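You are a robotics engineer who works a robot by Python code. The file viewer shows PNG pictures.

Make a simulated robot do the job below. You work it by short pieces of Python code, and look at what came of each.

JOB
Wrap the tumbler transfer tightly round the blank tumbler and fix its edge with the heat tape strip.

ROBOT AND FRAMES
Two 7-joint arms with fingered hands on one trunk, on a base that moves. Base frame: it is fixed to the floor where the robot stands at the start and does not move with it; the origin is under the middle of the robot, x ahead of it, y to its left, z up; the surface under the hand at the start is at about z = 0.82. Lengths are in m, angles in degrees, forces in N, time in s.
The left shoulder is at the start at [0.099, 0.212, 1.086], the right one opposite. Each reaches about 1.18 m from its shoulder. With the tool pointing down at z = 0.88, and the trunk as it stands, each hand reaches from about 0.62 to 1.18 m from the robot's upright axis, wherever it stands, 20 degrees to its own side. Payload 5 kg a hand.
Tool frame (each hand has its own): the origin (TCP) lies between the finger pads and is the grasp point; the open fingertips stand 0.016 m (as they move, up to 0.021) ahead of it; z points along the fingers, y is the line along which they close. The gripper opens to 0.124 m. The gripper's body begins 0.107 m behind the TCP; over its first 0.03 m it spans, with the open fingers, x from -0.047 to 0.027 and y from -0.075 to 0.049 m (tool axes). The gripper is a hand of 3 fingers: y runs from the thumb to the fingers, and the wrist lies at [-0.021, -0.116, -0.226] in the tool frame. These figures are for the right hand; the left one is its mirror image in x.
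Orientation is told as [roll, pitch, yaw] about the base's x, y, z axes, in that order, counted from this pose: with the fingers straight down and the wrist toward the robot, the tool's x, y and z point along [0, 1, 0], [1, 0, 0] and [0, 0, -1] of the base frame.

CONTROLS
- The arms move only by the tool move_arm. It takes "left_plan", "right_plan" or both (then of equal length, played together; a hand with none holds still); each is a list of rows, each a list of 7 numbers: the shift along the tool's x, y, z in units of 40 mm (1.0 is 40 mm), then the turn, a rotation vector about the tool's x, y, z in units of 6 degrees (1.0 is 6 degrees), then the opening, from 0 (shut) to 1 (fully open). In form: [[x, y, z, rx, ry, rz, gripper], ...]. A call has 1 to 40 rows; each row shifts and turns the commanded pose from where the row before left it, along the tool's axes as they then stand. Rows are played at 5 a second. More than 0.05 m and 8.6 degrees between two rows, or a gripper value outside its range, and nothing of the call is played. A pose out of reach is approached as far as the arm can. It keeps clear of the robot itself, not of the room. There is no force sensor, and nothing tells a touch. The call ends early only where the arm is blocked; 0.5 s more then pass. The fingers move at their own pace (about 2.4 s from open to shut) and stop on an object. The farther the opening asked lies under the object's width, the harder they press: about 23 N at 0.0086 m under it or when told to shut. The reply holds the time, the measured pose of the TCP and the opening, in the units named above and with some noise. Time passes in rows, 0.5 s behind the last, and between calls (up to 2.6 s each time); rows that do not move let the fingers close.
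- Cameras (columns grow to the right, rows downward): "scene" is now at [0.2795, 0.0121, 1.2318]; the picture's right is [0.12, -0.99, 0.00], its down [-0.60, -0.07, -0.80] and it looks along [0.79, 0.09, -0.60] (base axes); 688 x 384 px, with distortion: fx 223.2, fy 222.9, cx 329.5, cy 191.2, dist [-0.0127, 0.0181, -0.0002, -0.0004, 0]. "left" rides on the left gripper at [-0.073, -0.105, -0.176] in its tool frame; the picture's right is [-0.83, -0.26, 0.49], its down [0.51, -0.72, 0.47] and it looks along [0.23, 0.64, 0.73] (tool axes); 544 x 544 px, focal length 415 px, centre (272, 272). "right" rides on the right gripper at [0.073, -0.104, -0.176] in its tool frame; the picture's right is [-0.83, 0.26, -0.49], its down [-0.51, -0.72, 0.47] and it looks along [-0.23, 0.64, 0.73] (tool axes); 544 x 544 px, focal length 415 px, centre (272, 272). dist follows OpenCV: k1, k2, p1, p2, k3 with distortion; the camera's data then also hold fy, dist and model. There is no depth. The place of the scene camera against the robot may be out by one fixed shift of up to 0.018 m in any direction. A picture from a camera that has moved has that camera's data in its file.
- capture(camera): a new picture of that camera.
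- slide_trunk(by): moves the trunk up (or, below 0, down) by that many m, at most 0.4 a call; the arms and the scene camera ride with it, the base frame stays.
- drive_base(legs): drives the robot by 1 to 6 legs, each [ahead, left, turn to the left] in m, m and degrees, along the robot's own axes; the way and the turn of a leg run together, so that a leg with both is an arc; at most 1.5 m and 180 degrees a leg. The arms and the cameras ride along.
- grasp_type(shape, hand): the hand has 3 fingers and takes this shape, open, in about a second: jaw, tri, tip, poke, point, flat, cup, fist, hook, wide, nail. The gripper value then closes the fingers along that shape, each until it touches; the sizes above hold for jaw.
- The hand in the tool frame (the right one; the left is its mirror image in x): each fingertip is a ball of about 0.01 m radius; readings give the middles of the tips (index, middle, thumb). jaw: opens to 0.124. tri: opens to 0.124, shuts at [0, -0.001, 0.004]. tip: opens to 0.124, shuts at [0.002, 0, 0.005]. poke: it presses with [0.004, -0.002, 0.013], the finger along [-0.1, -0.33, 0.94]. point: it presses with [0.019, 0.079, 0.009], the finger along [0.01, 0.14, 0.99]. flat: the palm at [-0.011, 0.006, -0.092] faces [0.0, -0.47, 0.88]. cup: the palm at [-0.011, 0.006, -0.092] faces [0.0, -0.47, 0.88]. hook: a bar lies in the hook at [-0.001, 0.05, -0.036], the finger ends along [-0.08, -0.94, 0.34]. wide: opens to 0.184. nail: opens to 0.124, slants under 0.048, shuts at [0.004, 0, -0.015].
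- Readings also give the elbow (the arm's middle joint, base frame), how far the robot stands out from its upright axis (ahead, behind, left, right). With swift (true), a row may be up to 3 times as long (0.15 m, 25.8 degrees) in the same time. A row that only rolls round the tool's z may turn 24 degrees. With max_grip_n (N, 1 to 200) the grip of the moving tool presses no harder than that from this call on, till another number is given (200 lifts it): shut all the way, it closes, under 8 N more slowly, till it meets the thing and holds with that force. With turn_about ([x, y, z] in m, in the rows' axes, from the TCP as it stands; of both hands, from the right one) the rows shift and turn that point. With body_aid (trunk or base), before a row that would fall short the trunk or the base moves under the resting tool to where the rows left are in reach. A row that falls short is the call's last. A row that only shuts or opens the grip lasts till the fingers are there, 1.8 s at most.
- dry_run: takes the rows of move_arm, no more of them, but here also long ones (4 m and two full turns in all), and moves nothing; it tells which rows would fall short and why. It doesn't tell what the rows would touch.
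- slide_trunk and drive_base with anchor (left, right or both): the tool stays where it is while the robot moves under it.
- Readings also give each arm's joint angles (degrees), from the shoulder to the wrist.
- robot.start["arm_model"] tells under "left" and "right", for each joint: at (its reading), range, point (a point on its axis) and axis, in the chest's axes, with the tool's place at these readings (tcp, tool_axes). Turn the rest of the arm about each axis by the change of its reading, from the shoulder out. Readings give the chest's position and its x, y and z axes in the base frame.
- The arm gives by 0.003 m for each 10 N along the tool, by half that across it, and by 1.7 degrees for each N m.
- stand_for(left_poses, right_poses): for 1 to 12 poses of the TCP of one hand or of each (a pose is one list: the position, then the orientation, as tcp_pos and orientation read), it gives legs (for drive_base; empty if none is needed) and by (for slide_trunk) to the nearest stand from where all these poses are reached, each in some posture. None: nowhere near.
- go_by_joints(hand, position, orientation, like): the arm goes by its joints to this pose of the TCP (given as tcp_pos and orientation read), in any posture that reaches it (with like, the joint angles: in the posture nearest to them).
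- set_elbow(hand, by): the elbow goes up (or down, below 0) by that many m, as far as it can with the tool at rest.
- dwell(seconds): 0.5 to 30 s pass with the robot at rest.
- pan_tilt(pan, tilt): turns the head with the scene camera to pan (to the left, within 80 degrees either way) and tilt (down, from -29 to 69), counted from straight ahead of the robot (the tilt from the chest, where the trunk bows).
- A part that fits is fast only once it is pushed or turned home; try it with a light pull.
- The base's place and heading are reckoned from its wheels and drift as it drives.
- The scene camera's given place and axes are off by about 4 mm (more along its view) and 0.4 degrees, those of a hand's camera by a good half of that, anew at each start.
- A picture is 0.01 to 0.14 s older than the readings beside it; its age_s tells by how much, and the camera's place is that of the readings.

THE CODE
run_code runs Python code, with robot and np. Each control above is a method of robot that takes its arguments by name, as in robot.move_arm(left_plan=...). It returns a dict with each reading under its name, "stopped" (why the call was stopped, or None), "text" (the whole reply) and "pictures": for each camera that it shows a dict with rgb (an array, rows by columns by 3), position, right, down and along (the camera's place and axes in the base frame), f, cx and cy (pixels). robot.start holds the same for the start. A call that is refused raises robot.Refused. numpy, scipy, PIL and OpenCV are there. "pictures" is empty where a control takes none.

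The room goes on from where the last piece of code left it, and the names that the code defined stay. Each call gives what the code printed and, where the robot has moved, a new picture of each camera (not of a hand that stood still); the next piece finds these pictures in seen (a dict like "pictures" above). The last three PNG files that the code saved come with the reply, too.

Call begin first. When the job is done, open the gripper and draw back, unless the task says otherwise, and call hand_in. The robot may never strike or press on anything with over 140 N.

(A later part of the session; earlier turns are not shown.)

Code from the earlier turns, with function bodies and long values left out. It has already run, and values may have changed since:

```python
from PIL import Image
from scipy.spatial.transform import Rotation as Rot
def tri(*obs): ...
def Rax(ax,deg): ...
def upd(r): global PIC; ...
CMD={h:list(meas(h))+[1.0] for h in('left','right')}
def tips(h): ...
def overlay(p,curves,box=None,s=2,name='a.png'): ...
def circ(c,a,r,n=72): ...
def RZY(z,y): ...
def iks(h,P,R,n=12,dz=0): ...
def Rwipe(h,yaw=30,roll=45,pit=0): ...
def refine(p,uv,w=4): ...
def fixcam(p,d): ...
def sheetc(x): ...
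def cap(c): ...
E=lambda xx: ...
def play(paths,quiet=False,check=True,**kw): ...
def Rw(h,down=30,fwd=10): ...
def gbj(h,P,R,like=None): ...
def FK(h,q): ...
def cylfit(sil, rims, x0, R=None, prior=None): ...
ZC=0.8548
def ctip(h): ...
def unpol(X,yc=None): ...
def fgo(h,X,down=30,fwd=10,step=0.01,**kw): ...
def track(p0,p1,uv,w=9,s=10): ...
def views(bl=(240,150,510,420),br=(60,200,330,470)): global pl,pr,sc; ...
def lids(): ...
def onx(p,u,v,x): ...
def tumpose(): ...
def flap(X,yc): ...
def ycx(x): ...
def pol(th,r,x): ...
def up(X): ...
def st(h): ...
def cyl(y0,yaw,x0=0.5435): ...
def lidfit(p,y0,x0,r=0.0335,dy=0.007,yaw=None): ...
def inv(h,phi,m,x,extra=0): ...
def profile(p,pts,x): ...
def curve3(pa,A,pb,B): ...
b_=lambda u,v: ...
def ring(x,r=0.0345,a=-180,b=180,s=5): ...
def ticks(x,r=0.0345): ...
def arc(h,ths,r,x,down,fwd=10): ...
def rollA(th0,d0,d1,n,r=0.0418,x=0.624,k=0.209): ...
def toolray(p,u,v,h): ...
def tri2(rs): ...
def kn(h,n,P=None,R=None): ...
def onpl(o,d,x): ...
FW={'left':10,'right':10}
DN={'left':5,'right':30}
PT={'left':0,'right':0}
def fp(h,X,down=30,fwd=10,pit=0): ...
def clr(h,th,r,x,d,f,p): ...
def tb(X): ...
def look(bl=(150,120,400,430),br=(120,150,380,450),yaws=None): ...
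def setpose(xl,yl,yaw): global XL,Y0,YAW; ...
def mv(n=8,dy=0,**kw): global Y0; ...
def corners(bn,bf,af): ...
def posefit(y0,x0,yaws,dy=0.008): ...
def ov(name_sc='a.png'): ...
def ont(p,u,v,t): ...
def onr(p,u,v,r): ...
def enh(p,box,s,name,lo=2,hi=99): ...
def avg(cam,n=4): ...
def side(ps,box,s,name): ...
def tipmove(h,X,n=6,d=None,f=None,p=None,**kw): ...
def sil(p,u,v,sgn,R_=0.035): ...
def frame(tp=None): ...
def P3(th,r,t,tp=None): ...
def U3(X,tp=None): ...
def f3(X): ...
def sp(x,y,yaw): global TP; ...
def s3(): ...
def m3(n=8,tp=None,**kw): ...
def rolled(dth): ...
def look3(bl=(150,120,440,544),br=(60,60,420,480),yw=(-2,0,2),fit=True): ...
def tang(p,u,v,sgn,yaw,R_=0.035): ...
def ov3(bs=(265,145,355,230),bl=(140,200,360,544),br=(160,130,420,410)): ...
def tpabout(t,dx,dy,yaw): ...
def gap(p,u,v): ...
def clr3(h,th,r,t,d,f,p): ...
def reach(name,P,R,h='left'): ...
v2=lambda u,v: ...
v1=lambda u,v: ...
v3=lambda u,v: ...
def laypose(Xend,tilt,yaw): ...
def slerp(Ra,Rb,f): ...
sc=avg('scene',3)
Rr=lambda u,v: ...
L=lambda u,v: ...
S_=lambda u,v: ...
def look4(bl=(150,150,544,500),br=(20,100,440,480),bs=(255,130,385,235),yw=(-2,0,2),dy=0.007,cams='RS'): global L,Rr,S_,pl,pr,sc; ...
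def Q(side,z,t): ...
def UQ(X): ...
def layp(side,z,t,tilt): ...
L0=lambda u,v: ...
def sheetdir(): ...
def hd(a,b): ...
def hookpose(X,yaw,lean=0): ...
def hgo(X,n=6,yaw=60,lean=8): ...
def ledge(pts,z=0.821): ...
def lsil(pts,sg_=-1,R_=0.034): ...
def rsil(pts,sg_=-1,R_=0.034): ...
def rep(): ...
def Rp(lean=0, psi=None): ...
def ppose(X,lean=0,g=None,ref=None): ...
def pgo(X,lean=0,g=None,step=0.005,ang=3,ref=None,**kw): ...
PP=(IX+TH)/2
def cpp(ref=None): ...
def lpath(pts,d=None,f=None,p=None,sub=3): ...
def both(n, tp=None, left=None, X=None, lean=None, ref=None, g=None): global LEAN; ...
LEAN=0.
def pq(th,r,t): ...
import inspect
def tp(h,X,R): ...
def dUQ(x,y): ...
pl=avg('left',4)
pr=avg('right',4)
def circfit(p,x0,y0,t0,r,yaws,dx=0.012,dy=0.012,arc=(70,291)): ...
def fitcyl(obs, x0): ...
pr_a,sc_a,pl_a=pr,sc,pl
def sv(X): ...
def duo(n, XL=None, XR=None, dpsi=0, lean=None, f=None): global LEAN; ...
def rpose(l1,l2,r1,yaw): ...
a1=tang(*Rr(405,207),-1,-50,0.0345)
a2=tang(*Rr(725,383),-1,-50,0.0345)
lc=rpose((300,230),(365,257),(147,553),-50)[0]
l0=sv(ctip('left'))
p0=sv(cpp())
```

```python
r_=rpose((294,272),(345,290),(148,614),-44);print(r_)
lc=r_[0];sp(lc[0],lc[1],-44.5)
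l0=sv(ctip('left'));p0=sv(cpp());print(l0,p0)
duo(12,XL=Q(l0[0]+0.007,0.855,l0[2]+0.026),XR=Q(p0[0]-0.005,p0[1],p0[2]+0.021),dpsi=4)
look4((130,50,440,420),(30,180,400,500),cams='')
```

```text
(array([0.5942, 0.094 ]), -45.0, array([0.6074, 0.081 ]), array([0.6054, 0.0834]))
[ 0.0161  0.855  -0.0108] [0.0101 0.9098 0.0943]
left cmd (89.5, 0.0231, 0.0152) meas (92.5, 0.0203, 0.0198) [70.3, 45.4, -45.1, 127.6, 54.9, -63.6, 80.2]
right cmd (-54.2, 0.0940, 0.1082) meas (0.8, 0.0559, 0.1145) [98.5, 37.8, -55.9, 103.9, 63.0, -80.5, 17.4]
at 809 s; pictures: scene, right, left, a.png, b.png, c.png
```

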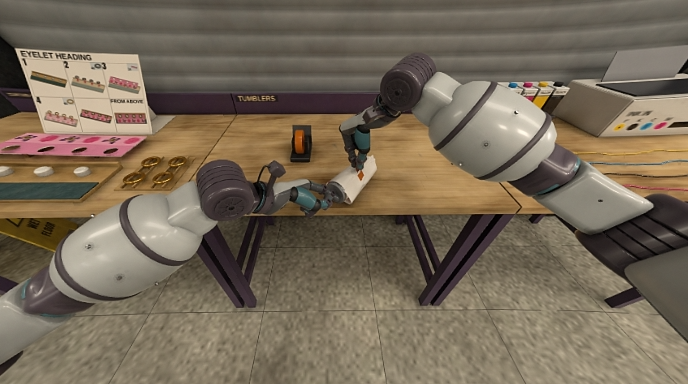

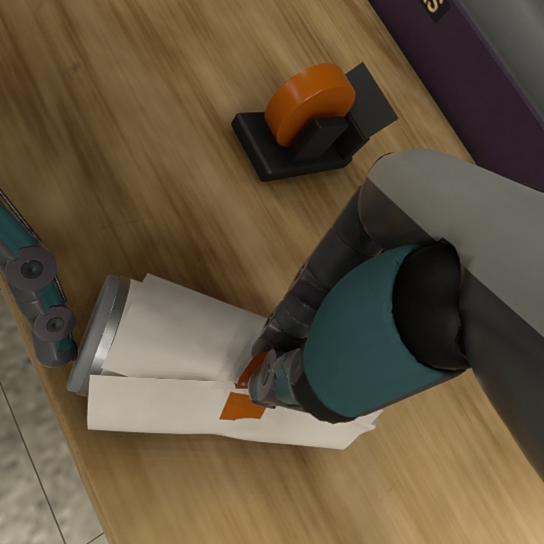

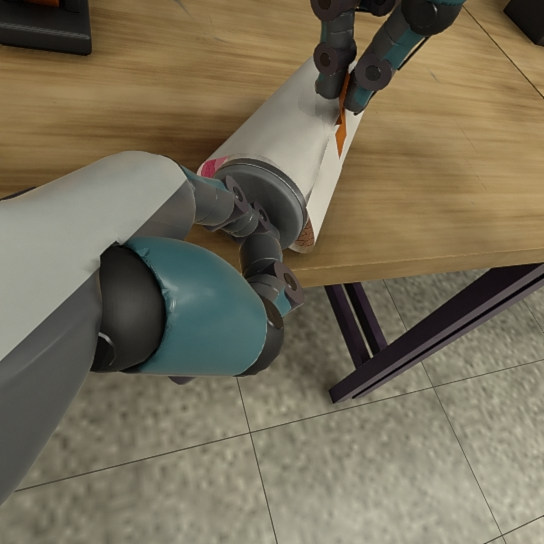

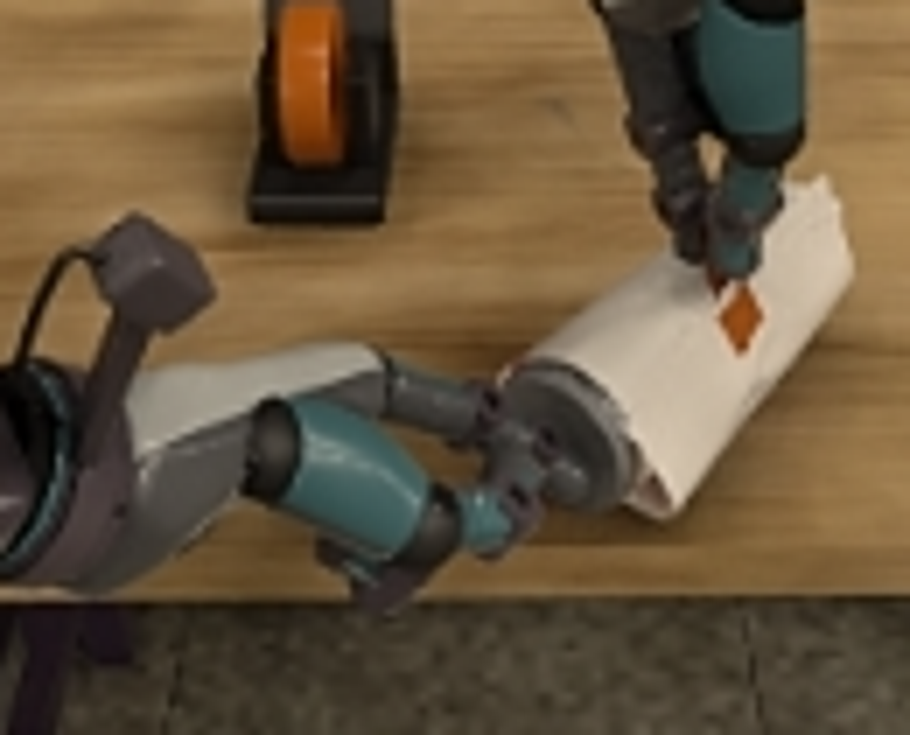

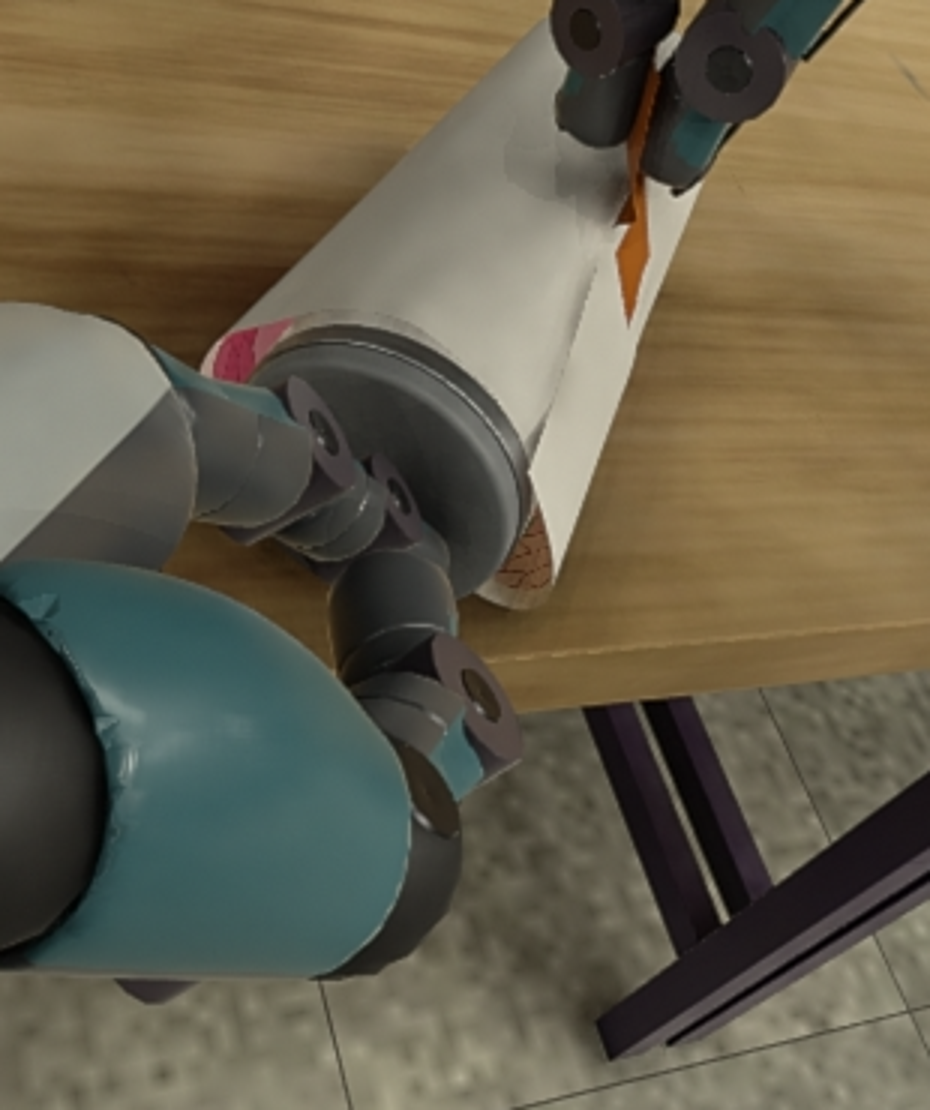

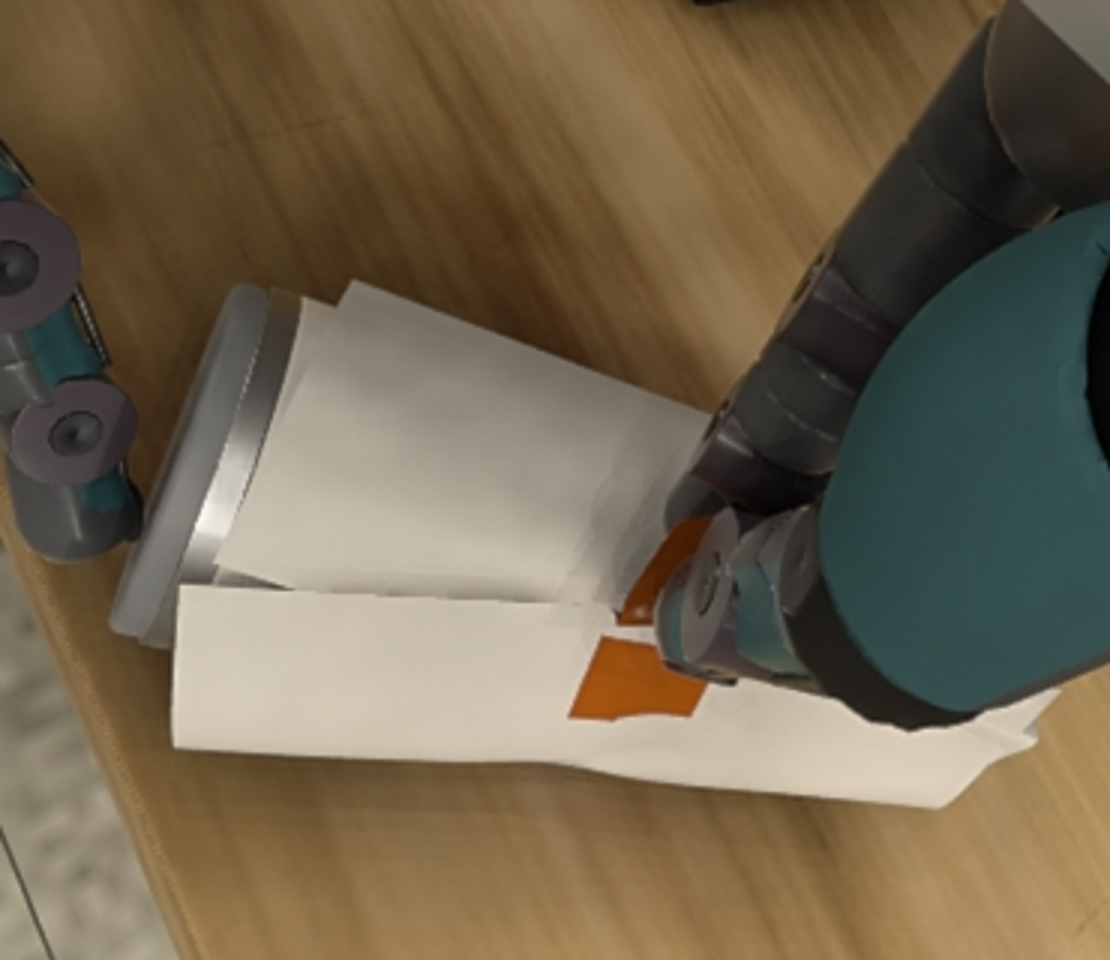

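```python
r_=rpose((300,297),(338,308),(170,648),-36);print(r_)
lc=r_[0];sp(lc[0],lc[1],-36)
l0=sv(ctip('left'));p0=sv(cpp());print(l0,p0)
duo(12,XL=Q(l0[0]+0.004,0.855,l0[2]+0.026),XR=Q(p0[0]-0.002,p0[1],p0[2]+0.031),dpsi=6)
look4((130,50,440,420),(30,180,400,500),bs=(290,120,420,225),cams='')
```

```text
(array([0.6069, 0.0734]), -37.3, array([0.6225, 0.0618]), array([0.6188, 0.065 ]))
[ 0.0159  0.855  -0.0108] [0.0129 0.9098 0.0909]
left cmd (89.4, 0.0199, 0.0152) meas (94.0, 0.0173, 0.0191) [72.0, 42.1, -46.1, 124.7, 54.1, -64.5, 79.7]
right cmd (-52.1, 0.0895, 0.1183) meas (7.8, 0.0563, 0.1202) [99.6, 37.8, -55.8, 98.1, 68.5, -78.2, 6.6]
at 812 s; pictures: scene, right, left, a.png, b.png, c.png
```

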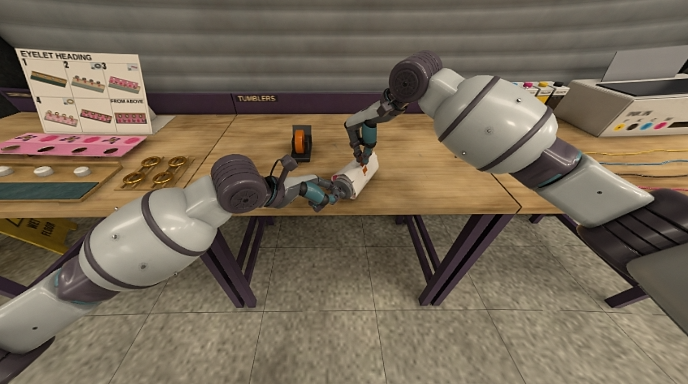

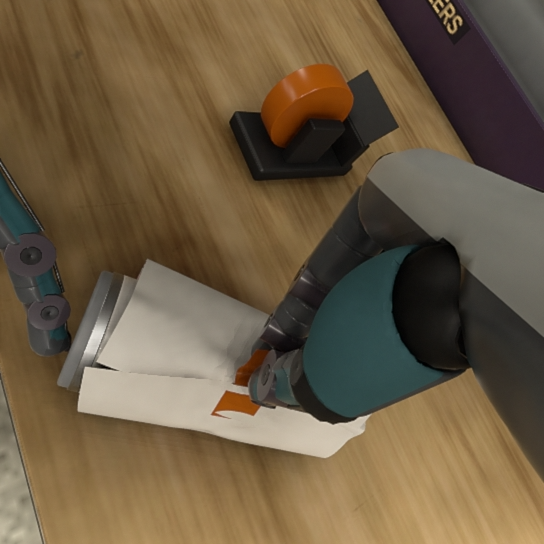

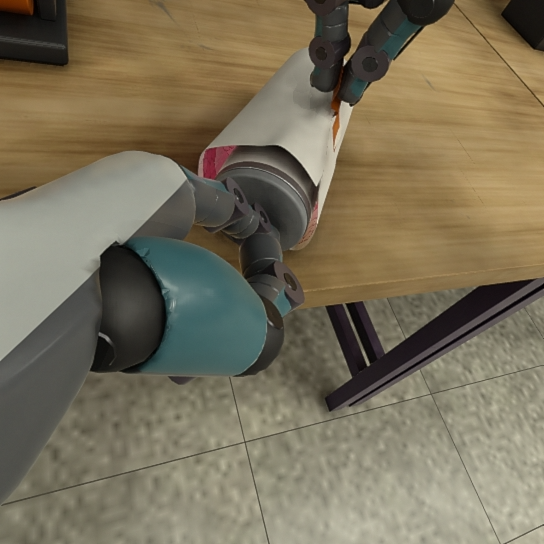

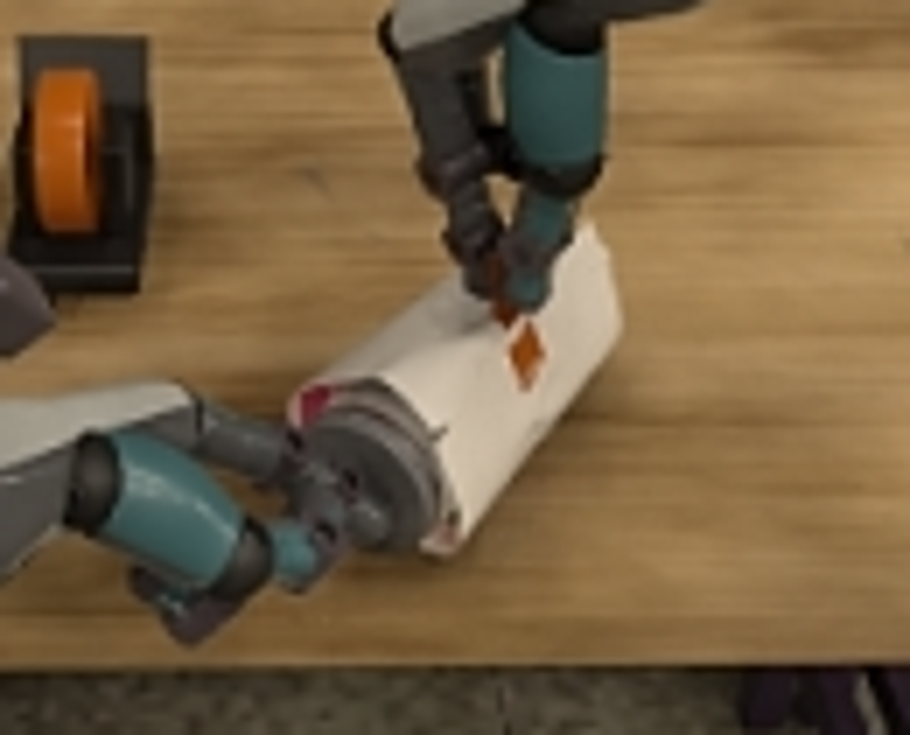

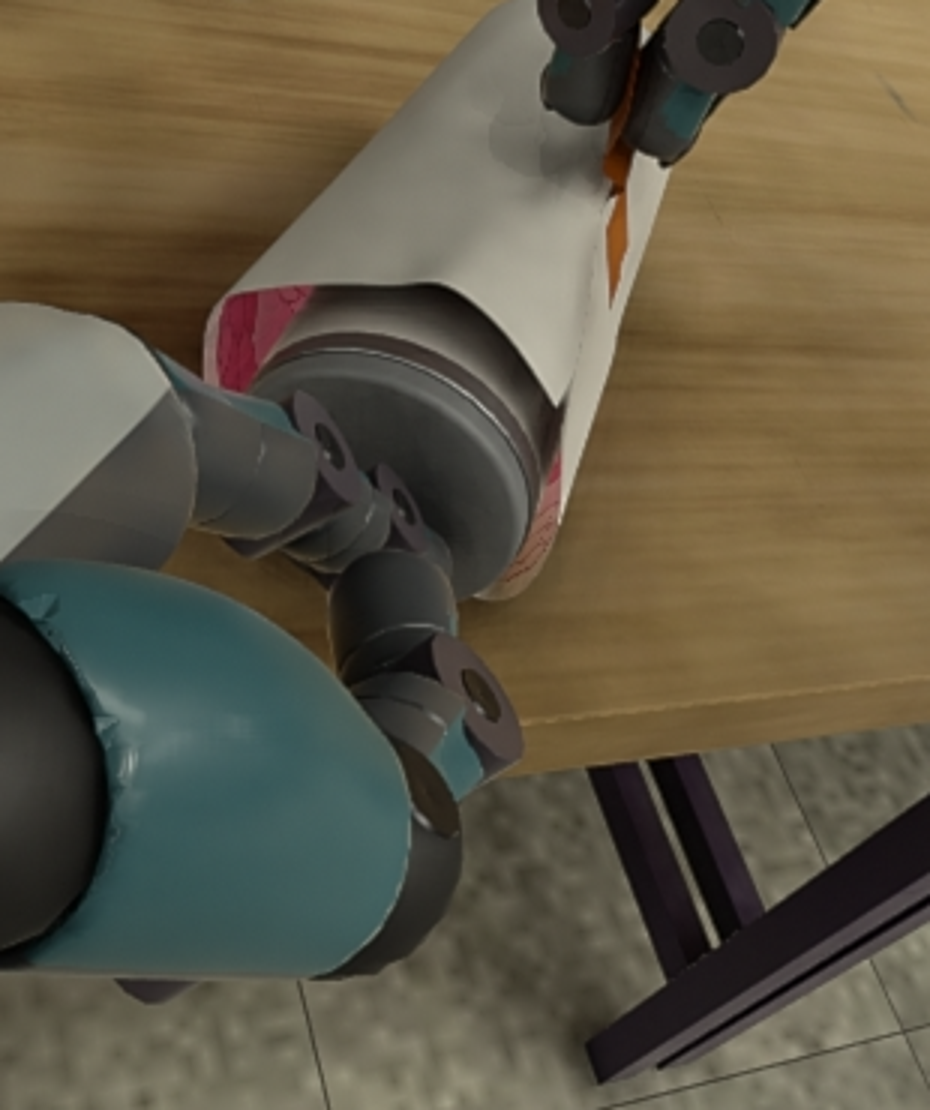

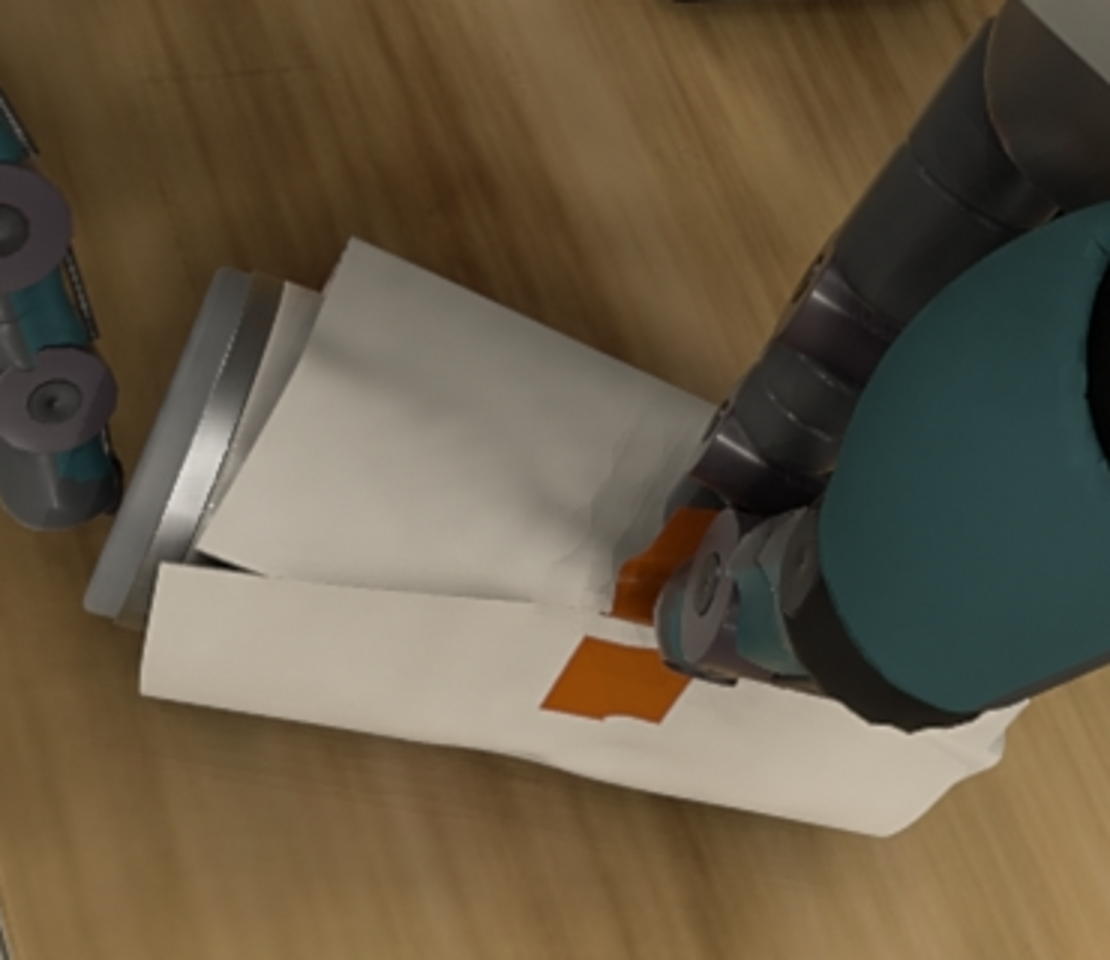

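```python
r_=rpose((285,281),(322,292),(138,628),-32);print(r_)
lc=r_[0];sp(lc[0],lc[1],-32)
l0=sv(ctip('left'));p0=sv(cpp());print(l0,p0)
duo(12,XL=Q(l0[0]+0.007,0.855,l0[2]+0.022),XR=Q(p0[0]-0.004,p0[1],p0[2]+0.019),dpsi=5)
l0=sv(ctip('left'));duo(3,XL=Q(l0[0]-0.012,0.857,l0[2]-0.012))
look4((130,50,440,420),(30,180,400,500),bs=(290,120,420,225),cams='')
```

```text
(array([0.6225, 0.0548]), -31.9, array([0.6392, 0.0444]), array([0.6347, 0.0472]))
[ 0.0134  0.855  -0.0093] [0.0119 0.9098 0.0978]
left cmd (75.4, 0.0087, 0.0007) meas (93.2, 0.0058, 0.0051) [72.9, 41.7, -46.4, 123.2, 54.8, -64.1, 78.9]
right cmd (-53.2, 0.0919, 0.1118) meas (6.6, 0.0556, 0.1158) [99.9, 36.9, -55.3, 93.9, 71.6, -77.3, -1.7]
at 817 s; pictures: scene, right, left, a.png, b.png, c.png
```

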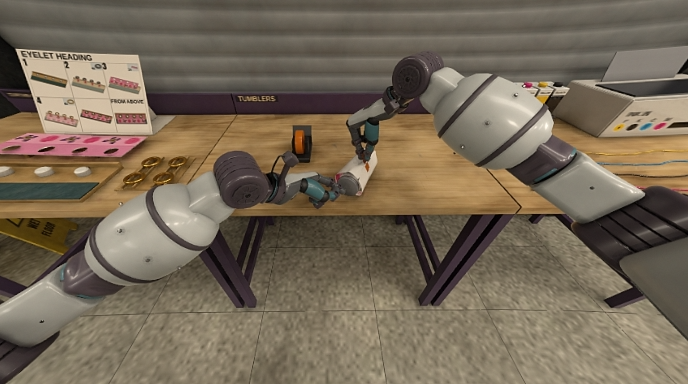

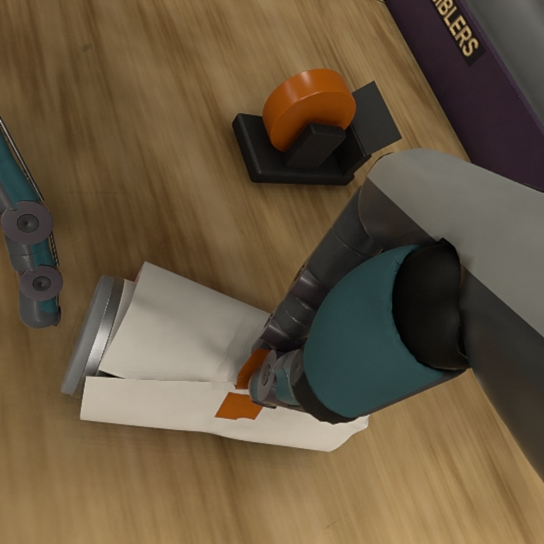

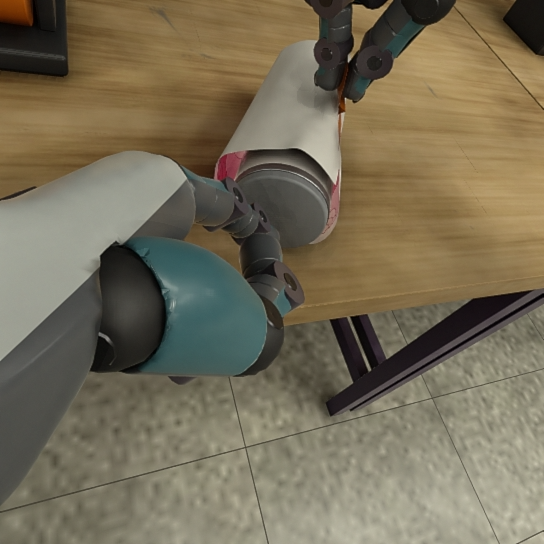

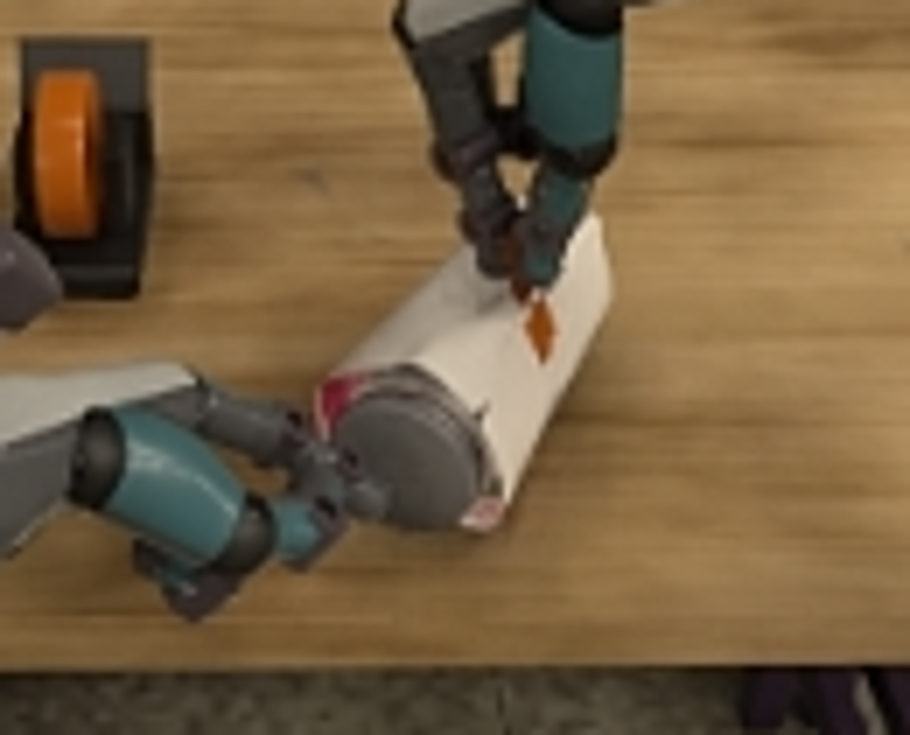

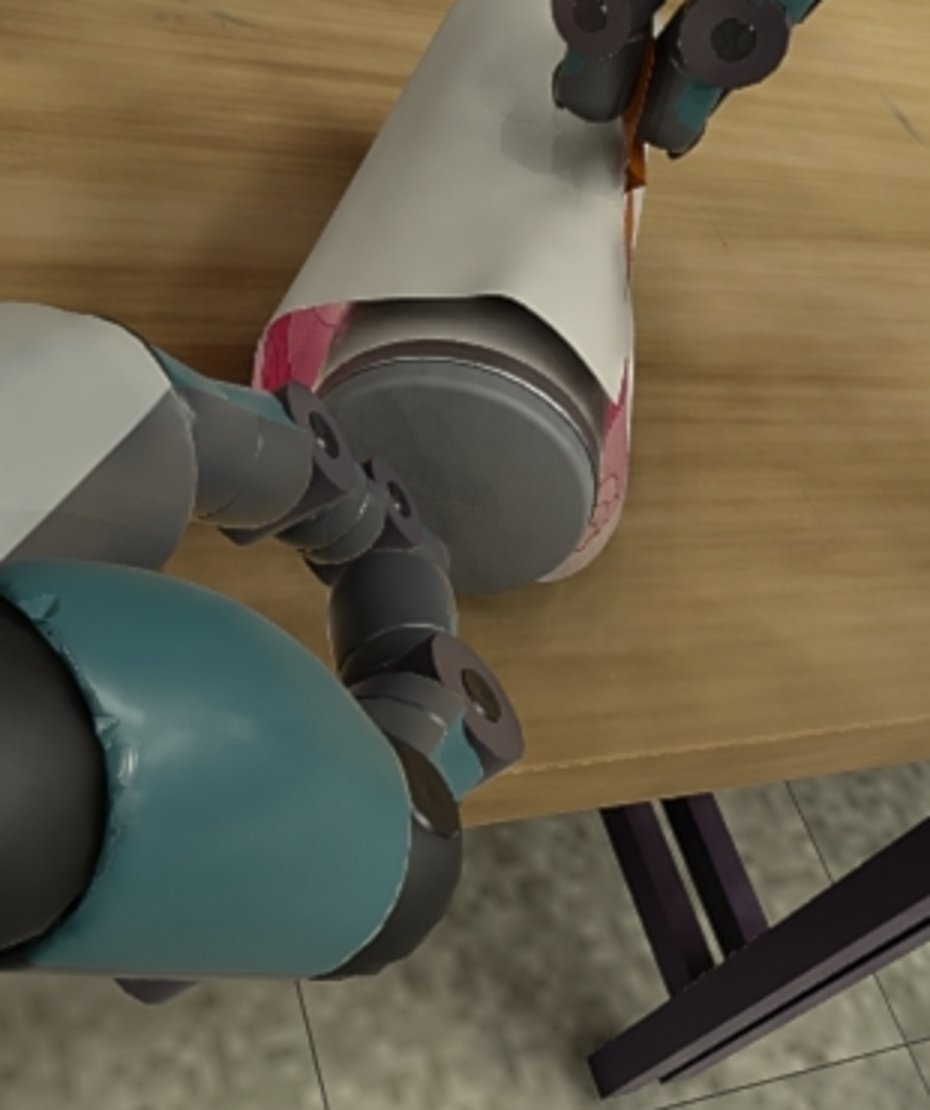

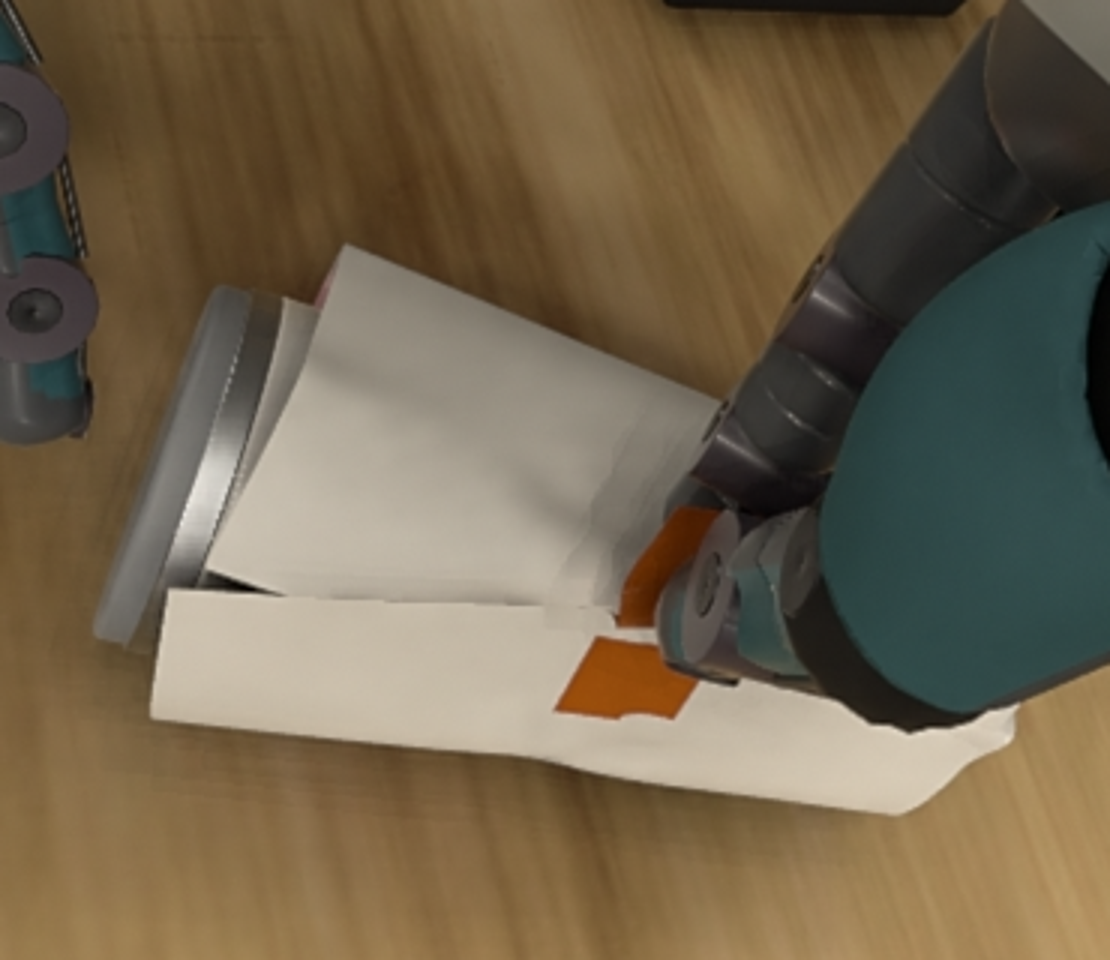

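```python
r_=rpose((283,297),(318,307),(148,655),-25);print(r_)
print(circfit(pl,0.642,0.042,0,0.0335,(-22,-25,-28),dx=0.008,dy=0.008,arc=(60,260)),circfit(sc,0.642,0.042,0,0.0335,(-25,),dx=0.008,dy=0.008,arc=(0,360)))
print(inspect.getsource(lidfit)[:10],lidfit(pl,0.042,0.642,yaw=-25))
sp(r_[0][0],r_[0][1],-25)
for nm,ob in {'Acorner':[Rr(207,570),L(617,405)],'Bcorner':[Rr(168,589),S_(478,425)],'root':[Rr(613,615),L(628,190)],'Aleft':[Rr(347,244),L(268,320)]}.items():
    v=tri(*ob);print(nm,f3(v[0]),v[1])
print('far sil',lsil([(275,312),(445,10)],-1,0.0345),rsil([(347,244),(720,400)],-1,0.0345))
print(UQ(cpp()),[UQ(x) for x in tips('right')],LEAN)
print('hand yaw vs frame',np.degrees(Rot.from_matrix(CMD['right'][1]@Rp(LEAN).T).as_rotvec()).round(1))
```

```text
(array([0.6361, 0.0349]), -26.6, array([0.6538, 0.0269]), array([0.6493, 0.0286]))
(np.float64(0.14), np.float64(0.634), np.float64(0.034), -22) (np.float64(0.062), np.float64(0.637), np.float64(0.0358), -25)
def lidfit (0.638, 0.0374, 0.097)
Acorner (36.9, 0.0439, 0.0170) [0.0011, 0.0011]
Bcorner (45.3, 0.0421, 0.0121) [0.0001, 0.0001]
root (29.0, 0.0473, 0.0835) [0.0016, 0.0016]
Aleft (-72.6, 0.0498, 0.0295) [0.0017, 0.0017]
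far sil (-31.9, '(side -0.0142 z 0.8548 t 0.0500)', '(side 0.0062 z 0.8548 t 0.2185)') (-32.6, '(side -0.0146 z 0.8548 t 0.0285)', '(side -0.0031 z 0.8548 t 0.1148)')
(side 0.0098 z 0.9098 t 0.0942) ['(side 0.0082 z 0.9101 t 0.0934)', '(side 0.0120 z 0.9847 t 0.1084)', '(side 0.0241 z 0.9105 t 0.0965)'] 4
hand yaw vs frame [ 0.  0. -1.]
at 817 s; pictures: none, as the robot has not moved
```

```python
lpath([Q(-0.004,0.922,-0.022),Q(-0.002,0.918,0.062)],sub=4)
lpath([P3(2,0.0425,0.062)],sub=5)
print(f3(tips('left')[0]))
both(6,X=(0.028,ZC+0.048,0.094),lean=-4)
bl=(160,50,440,380);br=(40,190,410,500);bs=(295,125,405,215)
look4(bl,br,bs,cams='')
print([UQ(x) for x in tips('right')])
```

```text
(2.9, 0.0441, 0.0638)
left cmd (2.0, 0.0425, 0.0620) meas (1.8, 0.0438, 0.0646) [81.1, 33.4, -47.1, 113.0, 56.7, -67.5, 76.4]
right cmd (-41.6, 0.0795, 0.0975) meas (29.1, 0.0555, 0.0926) [94.7, 41.2, -51.1, 97.1, 74.8, -70.3, -4.8]
['(side 0.0270 z 0.9033 t 0.0926)', '(side 0.0405 z 0.9768 t 0.1080)', '(side 0.0434 z 0.9016 t 0.0955)']
at 822 s; pictures: scene, right, left, a.png, b.png, c.png
```

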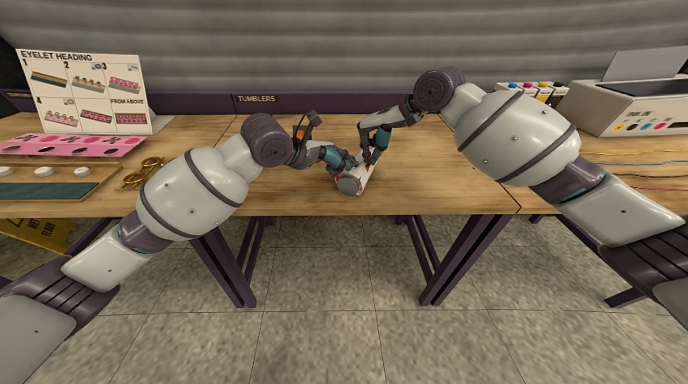

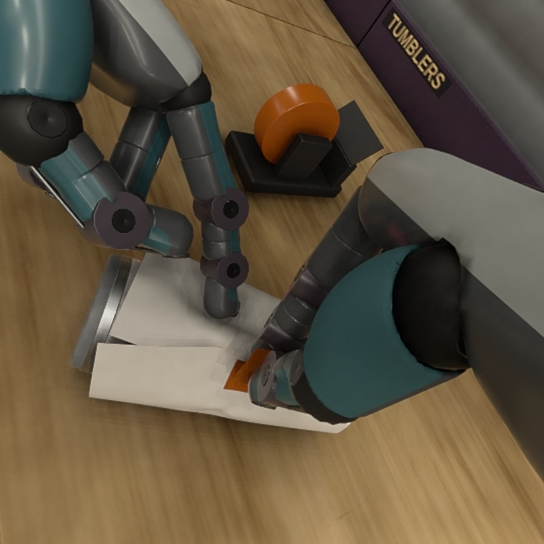

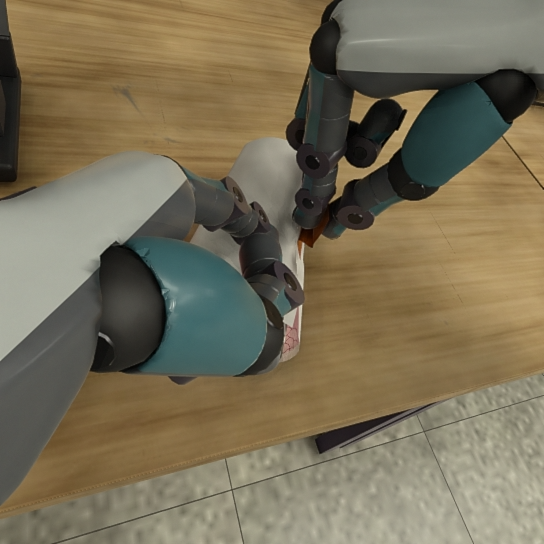

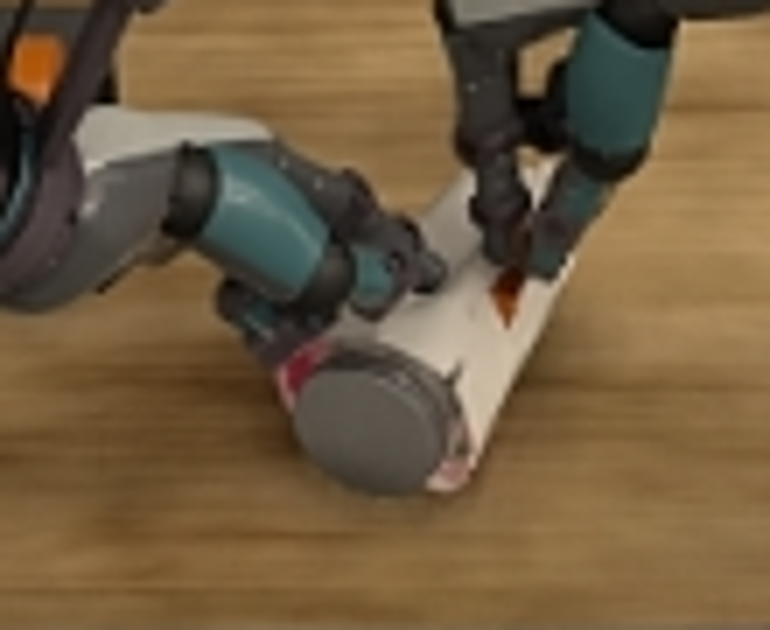

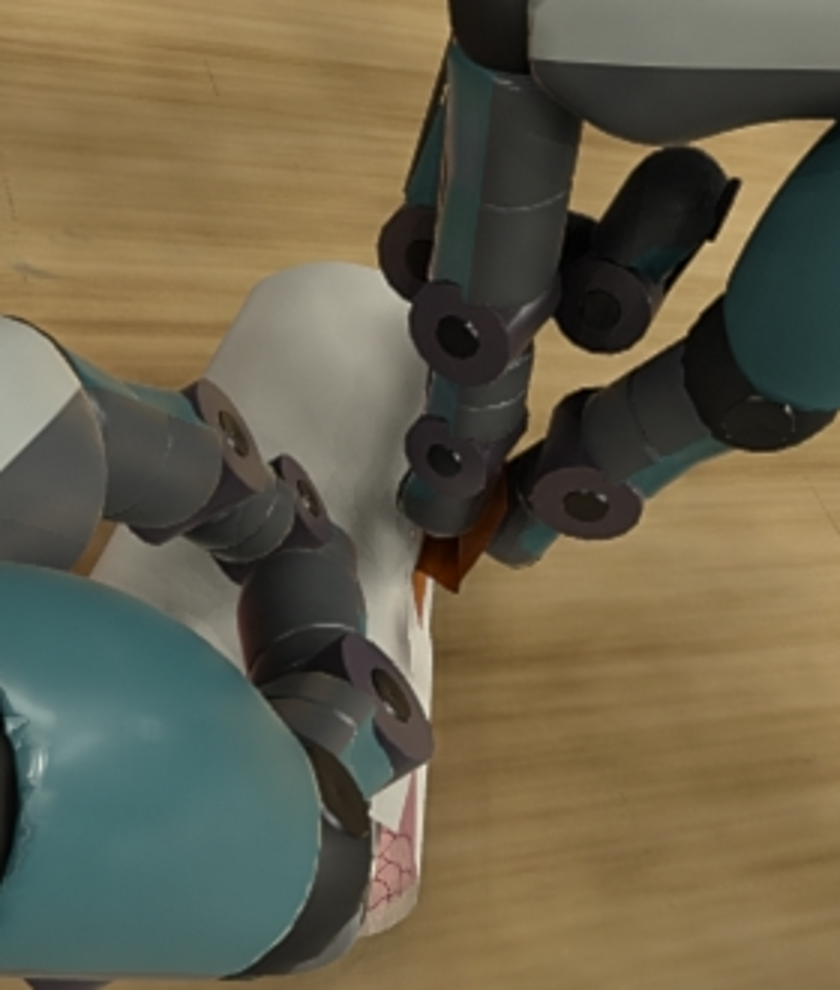

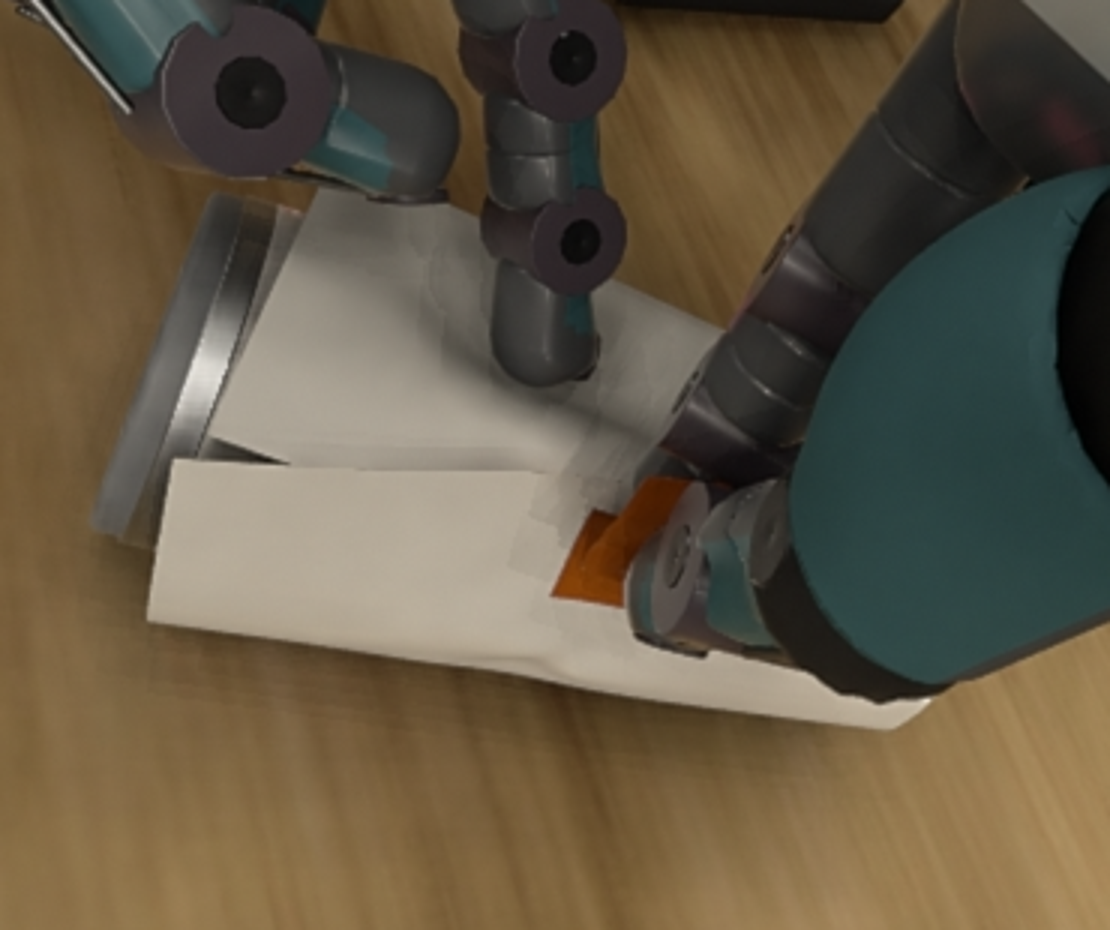

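```python
both(8,left=(19,0.0415,0.063),X=(0.036,ZC+0.042,0.094),lean=-10)
look4(bl,br,bs,cams='')
print([UQ(x) for x in tips('right')])
```

```text
left cmd (19.0, 0.0415, 0.0630) meas (14.9, 0.0439, 0.0667) [81.2, 33.0, -48.0, 113.5, 55.4, -66.6, 77.3]
right cmd (-34.9, 0.0754, 0.0975) meas (38.6, 0.0563, 0.0923) [90.5, 43.6, -48.1, 98.8, 77.0, -64.2, -7.1]
['(side 0.0351 z 0.8988 t 0.0923)', '(side 0.0559 z 0.9698 t 0.1073)', '(side 0.0506 z 0.8947 t 0.0949)']
at 825 s; pictures: scene, right, left, a.png, b.png, c.png
```

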